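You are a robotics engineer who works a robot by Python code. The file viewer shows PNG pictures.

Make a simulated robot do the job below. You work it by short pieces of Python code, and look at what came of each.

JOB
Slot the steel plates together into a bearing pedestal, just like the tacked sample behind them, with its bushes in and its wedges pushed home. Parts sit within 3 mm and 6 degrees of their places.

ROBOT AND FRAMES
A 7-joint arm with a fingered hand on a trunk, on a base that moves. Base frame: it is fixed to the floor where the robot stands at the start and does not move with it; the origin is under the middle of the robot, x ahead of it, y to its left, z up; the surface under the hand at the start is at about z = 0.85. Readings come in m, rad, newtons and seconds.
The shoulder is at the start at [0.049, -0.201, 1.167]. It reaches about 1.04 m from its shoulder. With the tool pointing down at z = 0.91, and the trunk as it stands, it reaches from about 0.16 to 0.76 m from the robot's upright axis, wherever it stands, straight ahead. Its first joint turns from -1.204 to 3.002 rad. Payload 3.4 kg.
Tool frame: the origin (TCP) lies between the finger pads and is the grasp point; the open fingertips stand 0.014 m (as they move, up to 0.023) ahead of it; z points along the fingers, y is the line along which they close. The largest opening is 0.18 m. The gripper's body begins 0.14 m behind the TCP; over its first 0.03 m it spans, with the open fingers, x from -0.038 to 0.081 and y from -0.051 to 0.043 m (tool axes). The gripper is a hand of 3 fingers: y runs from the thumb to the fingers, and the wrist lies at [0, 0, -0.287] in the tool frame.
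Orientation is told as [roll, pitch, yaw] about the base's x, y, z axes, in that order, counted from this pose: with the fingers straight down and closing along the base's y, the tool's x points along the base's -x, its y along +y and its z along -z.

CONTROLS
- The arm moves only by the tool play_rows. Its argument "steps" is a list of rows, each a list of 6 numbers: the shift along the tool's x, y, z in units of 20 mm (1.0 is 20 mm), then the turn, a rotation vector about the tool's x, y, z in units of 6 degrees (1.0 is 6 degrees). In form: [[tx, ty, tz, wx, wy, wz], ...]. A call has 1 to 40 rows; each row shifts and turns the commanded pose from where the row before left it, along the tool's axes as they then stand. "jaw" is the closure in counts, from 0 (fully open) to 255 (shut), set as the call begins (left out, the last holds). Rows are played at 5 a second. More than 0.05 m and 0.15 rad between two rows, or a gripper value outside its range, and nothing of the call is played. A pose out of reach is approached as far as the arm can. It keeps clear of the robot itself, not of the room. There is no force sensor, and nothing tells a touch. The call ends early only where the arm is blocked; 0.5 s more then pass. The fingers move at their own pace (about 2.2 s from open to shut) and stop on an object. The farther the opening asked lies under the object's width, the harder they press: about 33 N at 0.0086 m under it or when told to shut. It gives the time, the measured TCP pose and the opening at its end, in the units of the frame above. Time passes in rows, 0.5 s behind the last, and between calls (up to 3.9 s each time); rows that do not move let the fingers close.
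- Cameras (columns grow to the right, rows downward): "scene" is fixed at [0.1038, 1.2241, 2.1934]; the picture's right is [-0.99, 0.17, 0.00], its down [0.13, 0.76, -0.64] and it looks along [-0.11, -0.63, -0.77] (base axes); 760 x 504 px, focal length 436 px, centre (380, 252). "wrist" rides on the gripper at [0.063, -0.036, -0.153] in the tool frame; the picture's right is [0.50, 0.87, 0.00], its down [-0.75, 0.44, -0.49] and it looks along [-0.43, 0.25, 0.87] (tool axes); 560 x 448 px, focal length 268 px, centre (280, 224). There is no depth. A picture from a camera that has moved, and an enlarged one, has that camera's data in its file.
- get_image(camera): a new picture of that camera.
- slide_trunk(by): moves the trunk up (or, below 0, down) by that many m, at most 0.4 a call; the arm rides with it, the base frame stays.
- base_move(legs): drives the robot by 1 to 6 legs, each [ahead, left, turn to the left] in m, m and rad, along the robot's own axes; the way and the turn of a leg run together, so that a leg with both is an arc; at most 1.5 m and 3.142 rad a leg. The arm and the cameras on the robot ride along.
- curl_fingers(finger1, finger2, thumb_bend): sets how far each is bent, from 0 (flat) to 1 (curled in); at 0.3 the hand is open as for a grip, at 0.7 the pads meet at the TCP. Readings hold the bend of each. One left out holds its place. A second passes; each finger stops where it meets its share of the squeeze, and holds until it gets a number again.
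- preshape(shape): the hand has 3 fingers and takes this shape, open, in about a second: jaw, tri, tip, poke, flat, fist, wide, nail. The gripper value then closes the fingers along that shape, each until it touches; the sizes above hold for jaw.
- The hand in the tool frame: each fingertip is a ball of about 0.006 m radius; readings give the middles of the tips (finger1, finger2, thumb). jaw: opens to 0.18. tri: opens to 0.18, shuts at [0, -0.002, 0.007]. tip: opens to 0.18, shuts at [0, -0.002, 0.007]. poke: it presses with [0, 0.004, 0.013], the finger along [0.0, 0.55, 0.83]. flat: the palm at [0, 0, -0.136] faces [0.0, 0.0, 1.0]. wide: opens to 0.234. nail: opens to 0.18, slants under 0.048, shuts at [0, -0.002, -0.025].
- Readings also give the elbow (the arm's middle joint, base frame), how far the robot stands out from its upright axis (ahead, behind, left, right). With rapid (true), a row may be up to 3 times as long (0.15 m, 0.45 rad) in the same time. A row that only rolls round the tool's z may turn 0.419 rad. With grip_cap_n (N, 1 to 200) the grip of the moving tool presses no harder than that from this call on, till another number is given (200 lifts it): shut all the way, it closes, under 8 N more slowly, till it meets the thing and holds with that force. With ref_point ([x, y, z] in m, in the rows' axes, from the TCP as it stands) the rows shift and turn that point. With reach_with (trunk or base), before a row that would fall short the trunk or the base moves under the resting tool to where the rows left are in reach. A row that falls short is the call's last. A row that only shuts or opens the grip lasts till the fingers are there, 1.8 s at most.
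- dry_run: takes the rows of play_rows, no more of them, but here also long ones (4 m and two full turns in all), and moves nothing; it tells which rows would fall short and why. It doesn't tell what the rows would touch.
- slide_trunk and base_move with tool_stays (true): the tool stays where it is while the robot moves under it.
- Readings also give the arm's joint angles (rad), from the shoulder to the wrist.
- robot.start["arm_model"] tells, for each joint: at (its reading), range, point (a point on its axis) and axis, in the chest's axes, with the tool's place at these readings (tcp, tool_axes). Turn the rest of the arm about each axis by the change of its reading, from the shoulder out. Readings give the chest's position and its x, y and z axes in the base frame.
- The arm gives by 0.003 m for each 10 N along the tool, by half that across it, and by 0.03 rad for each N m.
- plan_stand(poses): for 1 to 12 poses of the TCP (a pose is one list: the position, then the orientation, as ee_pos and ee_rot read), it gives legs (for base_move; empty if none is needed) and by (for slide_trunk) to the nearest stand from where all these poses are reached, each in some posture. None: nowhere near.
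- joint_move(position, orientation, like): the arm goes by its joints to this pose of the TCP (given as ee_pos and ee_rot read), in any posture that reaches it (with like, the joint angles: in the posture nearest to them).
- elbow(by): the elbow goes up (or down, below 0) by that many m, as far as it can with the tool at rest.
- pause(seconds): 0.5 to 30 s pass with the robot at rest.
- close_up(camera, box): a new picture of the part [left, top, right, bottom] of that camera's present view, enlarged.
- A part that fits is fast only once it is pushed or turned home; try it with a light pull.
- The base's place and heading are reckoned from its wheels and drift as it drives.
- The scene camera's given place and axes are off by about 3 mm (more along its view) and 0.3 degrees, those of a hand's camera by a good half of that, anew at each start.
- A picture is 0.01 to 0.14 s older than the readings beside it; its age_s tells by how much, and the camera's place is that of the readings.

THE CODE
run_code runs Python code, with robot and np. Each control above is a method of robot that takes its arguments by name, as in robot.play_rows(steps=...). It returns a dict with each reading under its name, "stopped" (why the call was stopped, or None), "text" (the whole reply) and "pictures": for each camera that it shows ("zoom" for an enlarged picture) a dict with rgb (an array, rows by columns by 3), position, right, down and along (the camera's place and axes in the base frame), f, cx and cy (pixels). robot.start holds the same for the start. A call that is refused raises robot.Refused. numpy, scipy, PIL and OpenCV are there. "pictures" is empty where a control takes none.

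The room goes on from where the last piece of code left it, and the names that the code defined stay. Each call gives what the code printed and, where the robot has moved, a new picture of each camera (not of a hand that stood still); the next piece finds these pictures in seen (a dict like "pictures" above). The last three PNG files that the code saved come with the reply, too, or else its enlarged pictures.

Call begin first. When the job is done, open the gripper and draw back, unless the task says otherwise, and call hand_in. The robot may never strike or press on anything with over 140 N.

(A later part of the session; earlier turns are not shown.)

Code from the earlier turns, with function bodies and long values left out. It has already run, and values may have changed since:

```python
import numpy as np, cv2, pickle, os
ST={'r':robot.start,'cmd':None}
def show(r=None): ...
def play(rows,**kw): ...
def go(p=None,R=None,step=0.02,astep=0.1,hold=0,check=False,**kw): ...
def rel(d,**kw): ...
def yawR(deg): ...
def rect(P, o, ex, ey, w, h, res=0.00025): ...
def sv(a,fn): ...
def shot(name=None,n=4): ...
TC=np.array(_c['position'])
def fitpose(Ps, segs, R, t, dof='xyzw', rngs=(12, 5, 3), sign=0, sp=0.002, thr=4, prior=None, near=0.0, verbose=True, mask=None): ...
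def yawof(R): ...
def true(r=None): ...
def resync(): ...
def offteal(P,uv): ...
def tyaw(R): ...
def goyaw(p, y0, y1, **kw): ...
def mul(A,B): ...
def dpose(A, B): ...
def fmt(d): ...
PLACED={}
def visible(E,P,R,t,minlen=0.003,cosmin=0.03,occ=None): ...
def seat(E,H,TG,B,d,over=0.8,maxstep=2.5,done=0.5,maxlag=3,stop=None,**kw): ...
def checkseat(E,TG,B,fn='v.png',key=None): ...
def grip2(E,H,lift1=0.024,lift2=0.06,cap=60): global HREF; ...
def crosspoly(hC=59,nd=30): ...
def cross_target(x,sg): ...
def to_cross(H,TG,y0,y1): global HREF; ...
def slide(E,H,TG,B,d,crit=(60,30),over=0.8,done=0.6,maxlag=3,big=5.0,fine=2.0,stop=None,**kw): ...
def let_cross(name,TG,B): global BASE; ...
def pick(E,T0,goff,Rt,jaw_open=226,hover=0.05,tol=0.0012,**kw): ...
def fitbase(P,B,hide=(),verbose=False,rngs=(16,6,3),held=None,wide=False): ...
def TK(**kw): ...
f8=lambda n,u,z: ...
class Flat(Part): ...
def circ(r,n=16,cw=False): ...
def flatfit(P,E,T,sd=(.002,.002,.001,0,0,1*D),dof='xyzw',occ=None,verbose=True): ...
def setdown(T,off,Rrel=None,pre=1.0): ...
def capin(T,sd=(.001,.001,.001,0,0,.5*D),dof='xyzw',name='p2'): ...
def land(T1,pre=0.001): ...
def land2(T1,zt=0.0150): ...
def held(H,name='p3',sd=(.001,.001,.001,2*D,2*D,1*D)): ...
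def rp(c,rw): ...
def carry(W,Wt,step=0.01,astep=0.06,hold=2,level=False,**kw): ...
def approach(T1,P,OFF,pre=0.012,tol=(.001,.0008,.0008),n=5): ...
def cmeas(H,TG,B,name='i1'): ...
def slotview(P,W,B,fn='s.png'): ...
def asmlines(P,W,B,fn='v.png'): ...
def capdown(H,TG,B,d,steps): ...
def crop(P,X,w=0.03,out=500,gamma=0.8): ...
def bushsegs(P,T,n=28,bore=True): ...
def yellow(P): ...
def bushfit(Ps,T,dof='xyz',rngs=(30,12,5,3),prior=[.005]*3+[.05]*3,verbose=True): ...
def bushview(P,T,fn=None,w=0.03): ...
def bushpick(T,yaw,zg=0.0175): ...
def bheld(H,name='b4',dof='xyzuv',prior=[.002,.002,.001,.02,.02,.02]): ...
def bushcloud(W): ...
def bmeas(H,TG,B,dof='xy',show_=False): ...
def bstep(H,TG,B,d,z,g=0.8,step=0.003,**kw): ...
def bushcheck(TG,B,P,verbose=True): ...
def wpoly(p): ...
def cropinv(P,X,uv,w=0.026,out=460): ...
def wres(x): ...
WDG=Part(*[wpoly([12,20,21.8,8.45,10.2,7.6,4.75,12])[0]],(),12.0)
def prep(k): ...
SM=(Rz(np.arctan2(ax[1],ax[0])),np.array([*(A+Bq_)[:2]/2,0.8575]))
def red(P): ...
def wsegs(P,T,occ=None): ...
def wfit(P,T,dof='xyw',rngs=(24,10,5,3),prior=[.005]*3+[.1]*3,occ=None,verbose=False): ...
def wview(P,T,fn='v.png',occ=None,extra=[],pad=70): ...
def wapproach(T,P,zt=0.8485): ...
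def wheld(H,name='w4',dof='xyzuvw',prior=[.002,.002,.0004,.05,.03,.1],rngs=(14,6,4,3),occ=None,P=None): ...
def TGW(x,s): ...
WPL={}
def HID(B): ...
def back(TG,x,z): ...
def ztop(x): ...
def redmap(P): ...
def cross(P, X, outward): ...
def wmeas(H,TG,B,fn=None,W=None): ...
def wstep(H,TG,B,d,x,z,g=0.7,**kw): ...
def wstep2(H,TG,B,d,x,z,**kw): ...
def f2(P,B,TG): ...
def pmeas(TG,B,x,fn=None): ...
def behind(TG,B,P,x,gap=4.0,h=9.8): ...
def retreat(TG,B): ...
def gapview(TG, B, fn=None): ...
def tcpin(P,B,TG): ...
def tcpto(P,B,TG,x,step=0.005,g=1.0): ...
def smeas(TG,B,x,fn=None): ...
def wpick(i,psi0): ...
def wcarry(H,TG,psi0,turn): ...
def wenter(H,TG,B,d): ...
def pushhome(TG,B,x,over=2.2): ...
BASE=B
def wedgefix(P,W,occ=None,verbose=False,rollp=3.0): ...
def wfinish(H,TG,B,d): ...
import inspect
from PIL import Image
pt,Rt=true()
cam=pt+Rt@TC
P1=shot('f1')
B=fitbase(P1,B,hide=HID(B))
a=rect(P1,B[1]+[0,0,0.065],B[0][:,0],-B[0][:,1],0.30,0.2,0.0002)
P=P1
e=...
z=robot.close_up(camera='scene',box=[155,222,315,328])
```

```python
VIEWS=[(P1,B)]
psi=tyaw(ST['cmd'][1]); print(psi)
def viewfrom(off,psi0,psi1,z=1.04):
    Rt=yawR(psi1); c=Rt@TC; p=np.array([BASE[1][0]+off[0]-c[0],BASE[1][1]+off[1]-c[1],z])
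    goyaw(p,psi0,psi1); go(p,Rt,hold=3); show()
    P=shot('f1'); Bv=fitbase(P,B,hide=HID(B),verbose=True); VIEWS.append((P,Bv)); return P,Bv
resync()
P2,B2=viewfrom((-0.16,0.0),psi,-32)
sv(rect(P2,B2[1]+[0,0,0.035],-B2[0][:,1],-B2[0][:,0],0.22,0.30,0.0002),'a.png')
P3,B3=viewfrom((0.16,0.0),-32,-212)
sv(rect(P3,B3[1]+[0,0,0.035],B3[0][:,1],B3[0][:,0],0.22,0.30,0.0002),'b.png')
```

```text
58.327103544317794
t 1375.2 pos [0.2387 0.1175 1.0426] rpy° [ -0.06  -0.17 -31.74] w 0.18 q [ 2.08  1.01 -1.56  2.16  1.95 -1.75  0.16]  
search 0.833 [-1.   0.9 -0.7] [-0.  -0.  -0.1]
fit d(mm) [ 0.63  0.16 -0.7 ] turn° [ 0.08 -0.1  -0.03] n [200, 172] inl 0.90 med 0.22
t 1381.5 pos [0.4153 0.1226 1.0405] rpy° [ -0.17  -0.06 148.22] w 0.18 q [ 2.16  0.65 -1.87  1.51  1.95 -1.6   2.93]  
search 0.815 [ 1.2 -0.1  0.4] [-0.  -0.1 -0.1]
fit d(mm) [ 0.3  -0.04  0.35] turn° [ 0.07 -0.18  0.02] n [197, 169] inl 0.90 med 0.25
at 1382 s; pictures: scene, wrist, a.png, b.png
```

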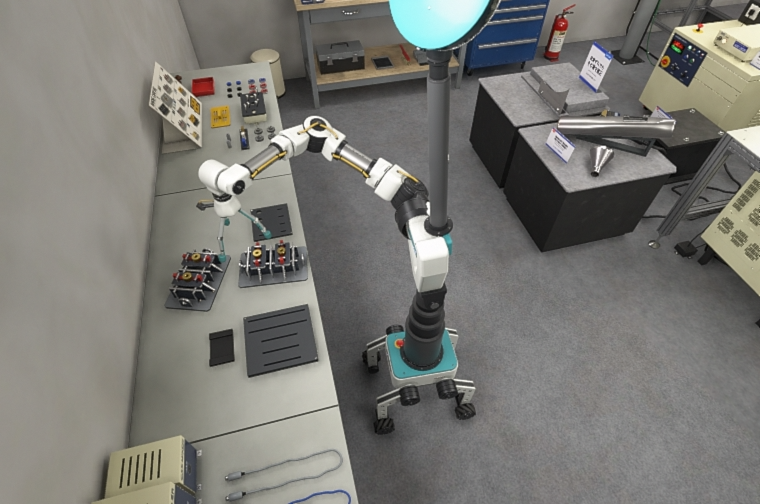

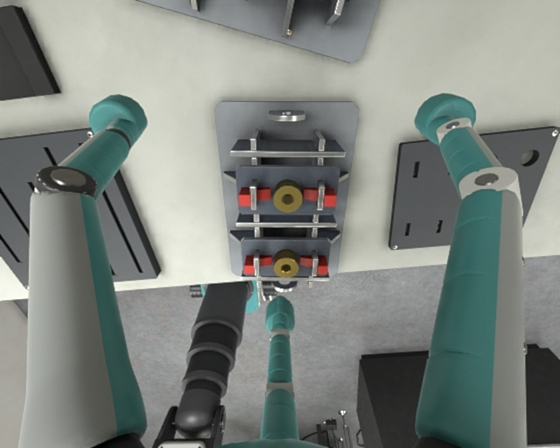

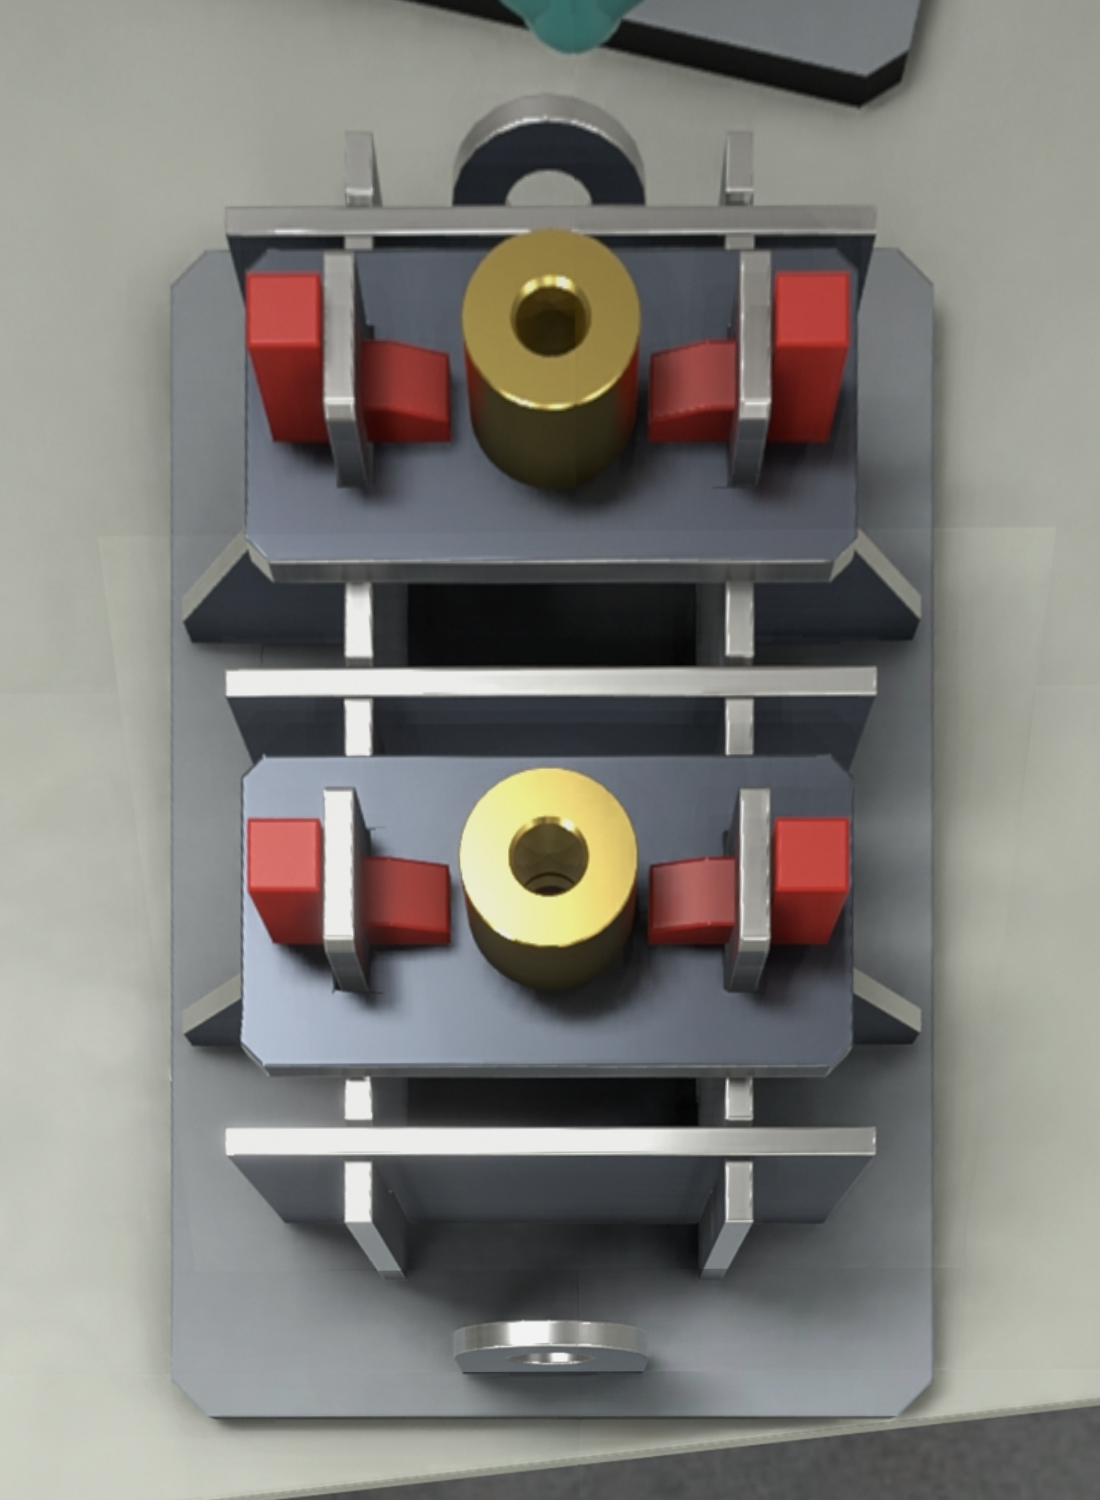

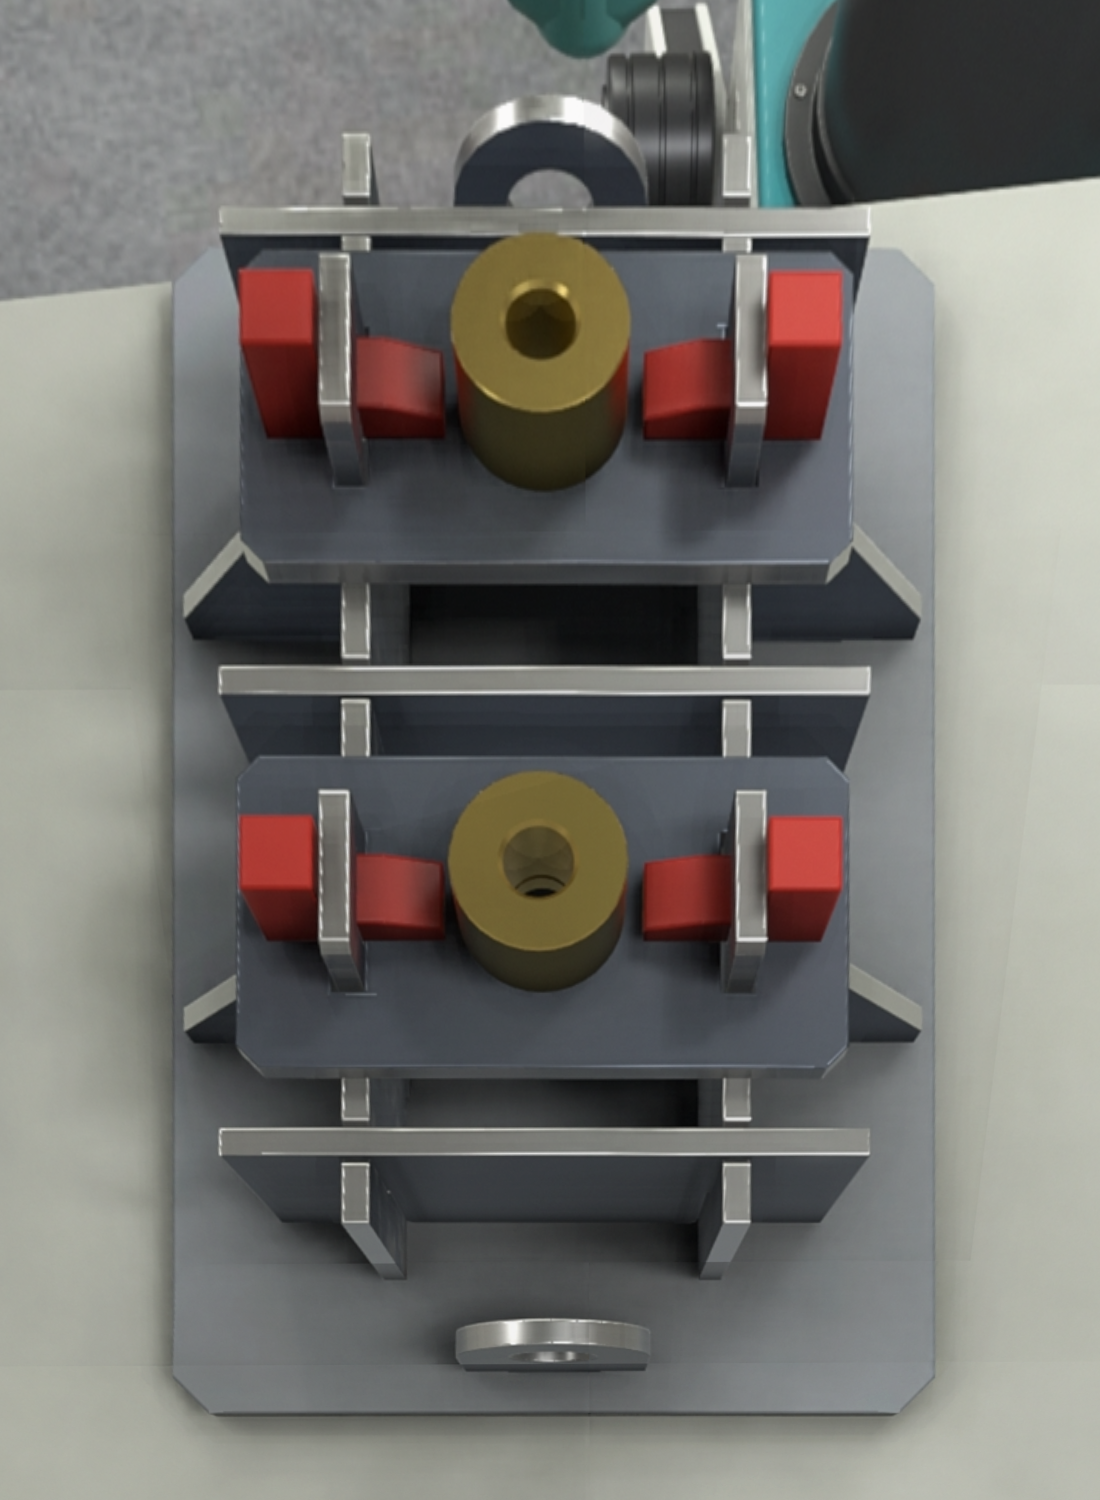

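```python
import io,contextlib
for k,(E,TGk) in PLACED.items():
    out=[]
    for P,Bv in VIEWS[1:]:
        Tt=mul(Bv,TGk); occ=[(O,mul(Bv,T)) for kk,(O,T) in PLACED.items() if kk!=k]+[(WDG,mul(Bv,T)) for T in WPL.values()]
        V=visible(E,P,*Tt,occ=occ)
        if len(V)<3: out.append('hidden'); continue
        with contextlib.redirect_stdout(io.StringIO()):
            Wk=fitpose(P,V,*Tt,'xyzuvw',rngs=(6,4,3),mask=offteal,prior=[.001]*3+[.02]*3)
        out.append(fmt(dpose(Wk,Tt)))
    print(k,' | '.join(out))
resync(); rel([0,0,0.05],step=0.02)
goyaw(np.array([0.16,-0.03,1.12]),-212,-60); play([[0]*6]*2,jaw=0); show()
z=robot.close_up(camera='scene',box=[130,170,400,390])
Image.fromarray(z['pictures']['zoom']['rgb']).resize((1350,1100),Image.LANCZOS).save('s.png')
```

```text
G1 mm [ 0.15 -0.05  0.2 ] deg [-0.16  0.01  0.54] | mm [ 0.19 -0.05  0.15] deg [-0.14 -0.01  0.53]
G2 mm [0.31 0.29 0.04] deg [-0.08  0.12  0.2 ] | mm [0.25 0.6  0.42] deg [ 0.13  0.09 -0.5 ]
G3 mm [0.18 0.27 0.28] deg [ 0.55 -0.06 -0.51] | mm [ 0.13 -0.41  0.32] deg [-0.23  0.04  0.45]
G4 mm [0.18 0.29 0.26] deg [ 0.34  0.02 -0.32] | mm [ 0.17 -0.57  0.42] deg [-0.6  -0.24  1.4 ]
L1 mm [-0.27  0.15  0.05] deg [ 0.33 -0.23  0.03] | mm [-0.43 -0.09 -0.14] deg [ 0.19 -0.03  0.25]
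L2 mm [-0.13 -0.2   0.82] deg [-0.82  0.01  0.05] | mm [0.15 0.25 0.26] deg [ 0.38 -0.14 -0.23]
WA mm [-0.17  0.2   0.12] deg [ 0.17  0.18 -0.05] | mm [ 0.03  0.27 -0.05] deg [ 0.28 -0.01 -0.01]
WB mm [-0.64 -0.2  -0.55] deg [-0.12  0.32 -0.05] | mm [ 0.18 -0.08 -0.51] deg [ 0.03 -0.04 -0.06]
C1 mm [-0.42 -0.15 -0.49] deg [-0.08  0.07  0.51] | mm [-0.35  2.88  0.82] deg [2.94 0.   0.3 ]
C2 mm [-0.44 -3.95  0.46] deg [-4.18  0.1   0.38] | mm [-0.39  0.46 -0.77] deg [-0.07  0.16  0.4 ]
C3 mm [ 0.31  0.58 -1.37] deg [ 0.06 -0.17  0.33] | mm [ 0.2  -2.82  0.02] deg [-2.91  0.14  0.08]
KA mm [0.5  0.1  1.25] deg [ 0.72 -0.25 -0.13] | mm [0.42 0.3  0.99] deg [ 0.32  0.3  -0.24]
KB mm [0.06 0.23 0.09] deg [-0.13  0.31 -0.21] | mm [0.16 0.34 0.91] deg [0.55 0.29 0.07]
t 1387.7 pos [ 0.1578 -0.0289  1.123 ] rpy° [  0.    -0.23 -59.99] w 0.18 q [ 2.46  1.33 -1.68  2.15  2.11 -2.01  0.4 ]
at 1388 s; pictures: scene, wrist, s.png
```

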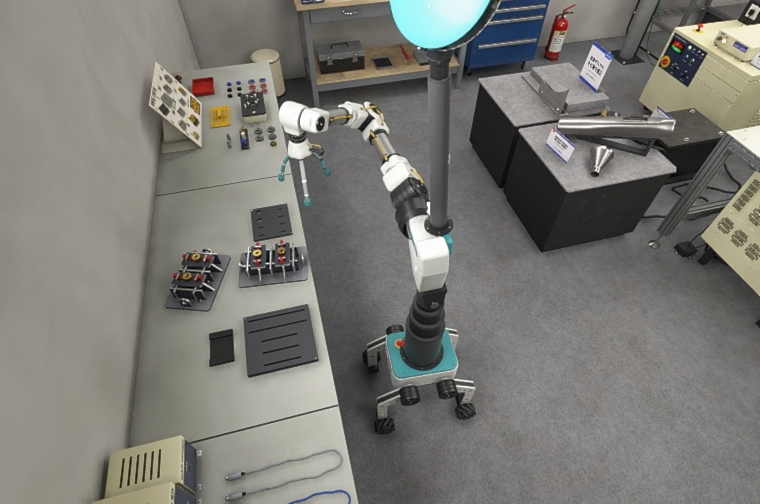

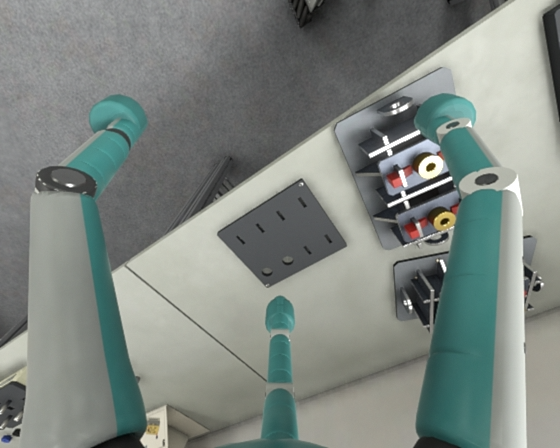

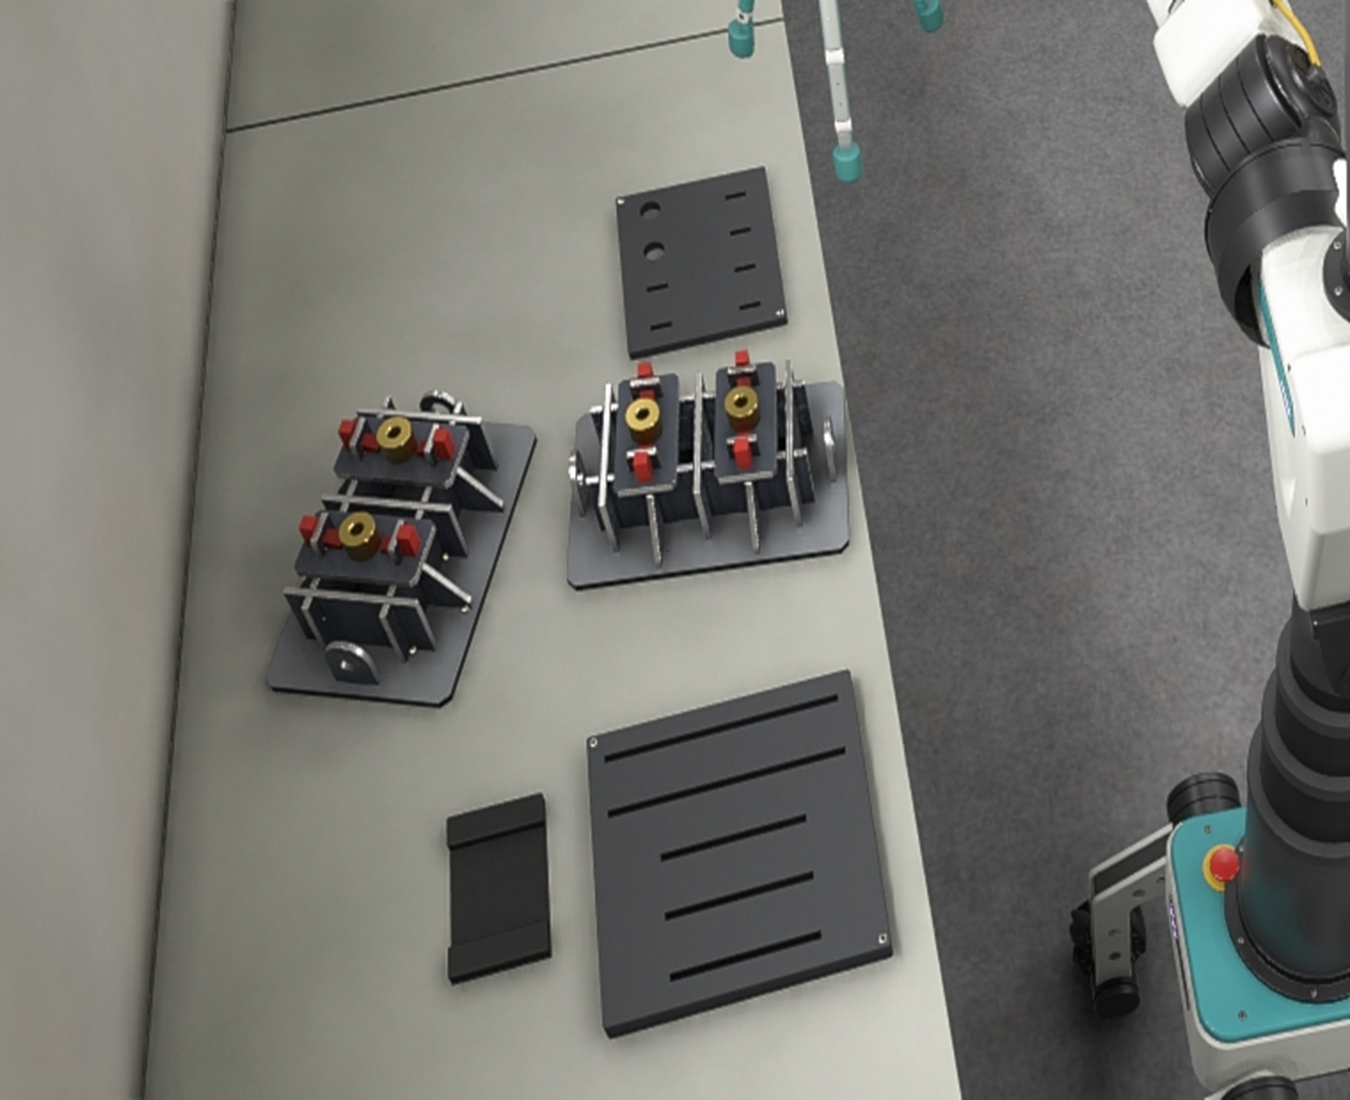

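Request:
hand_in()

```text
Handed in.
```

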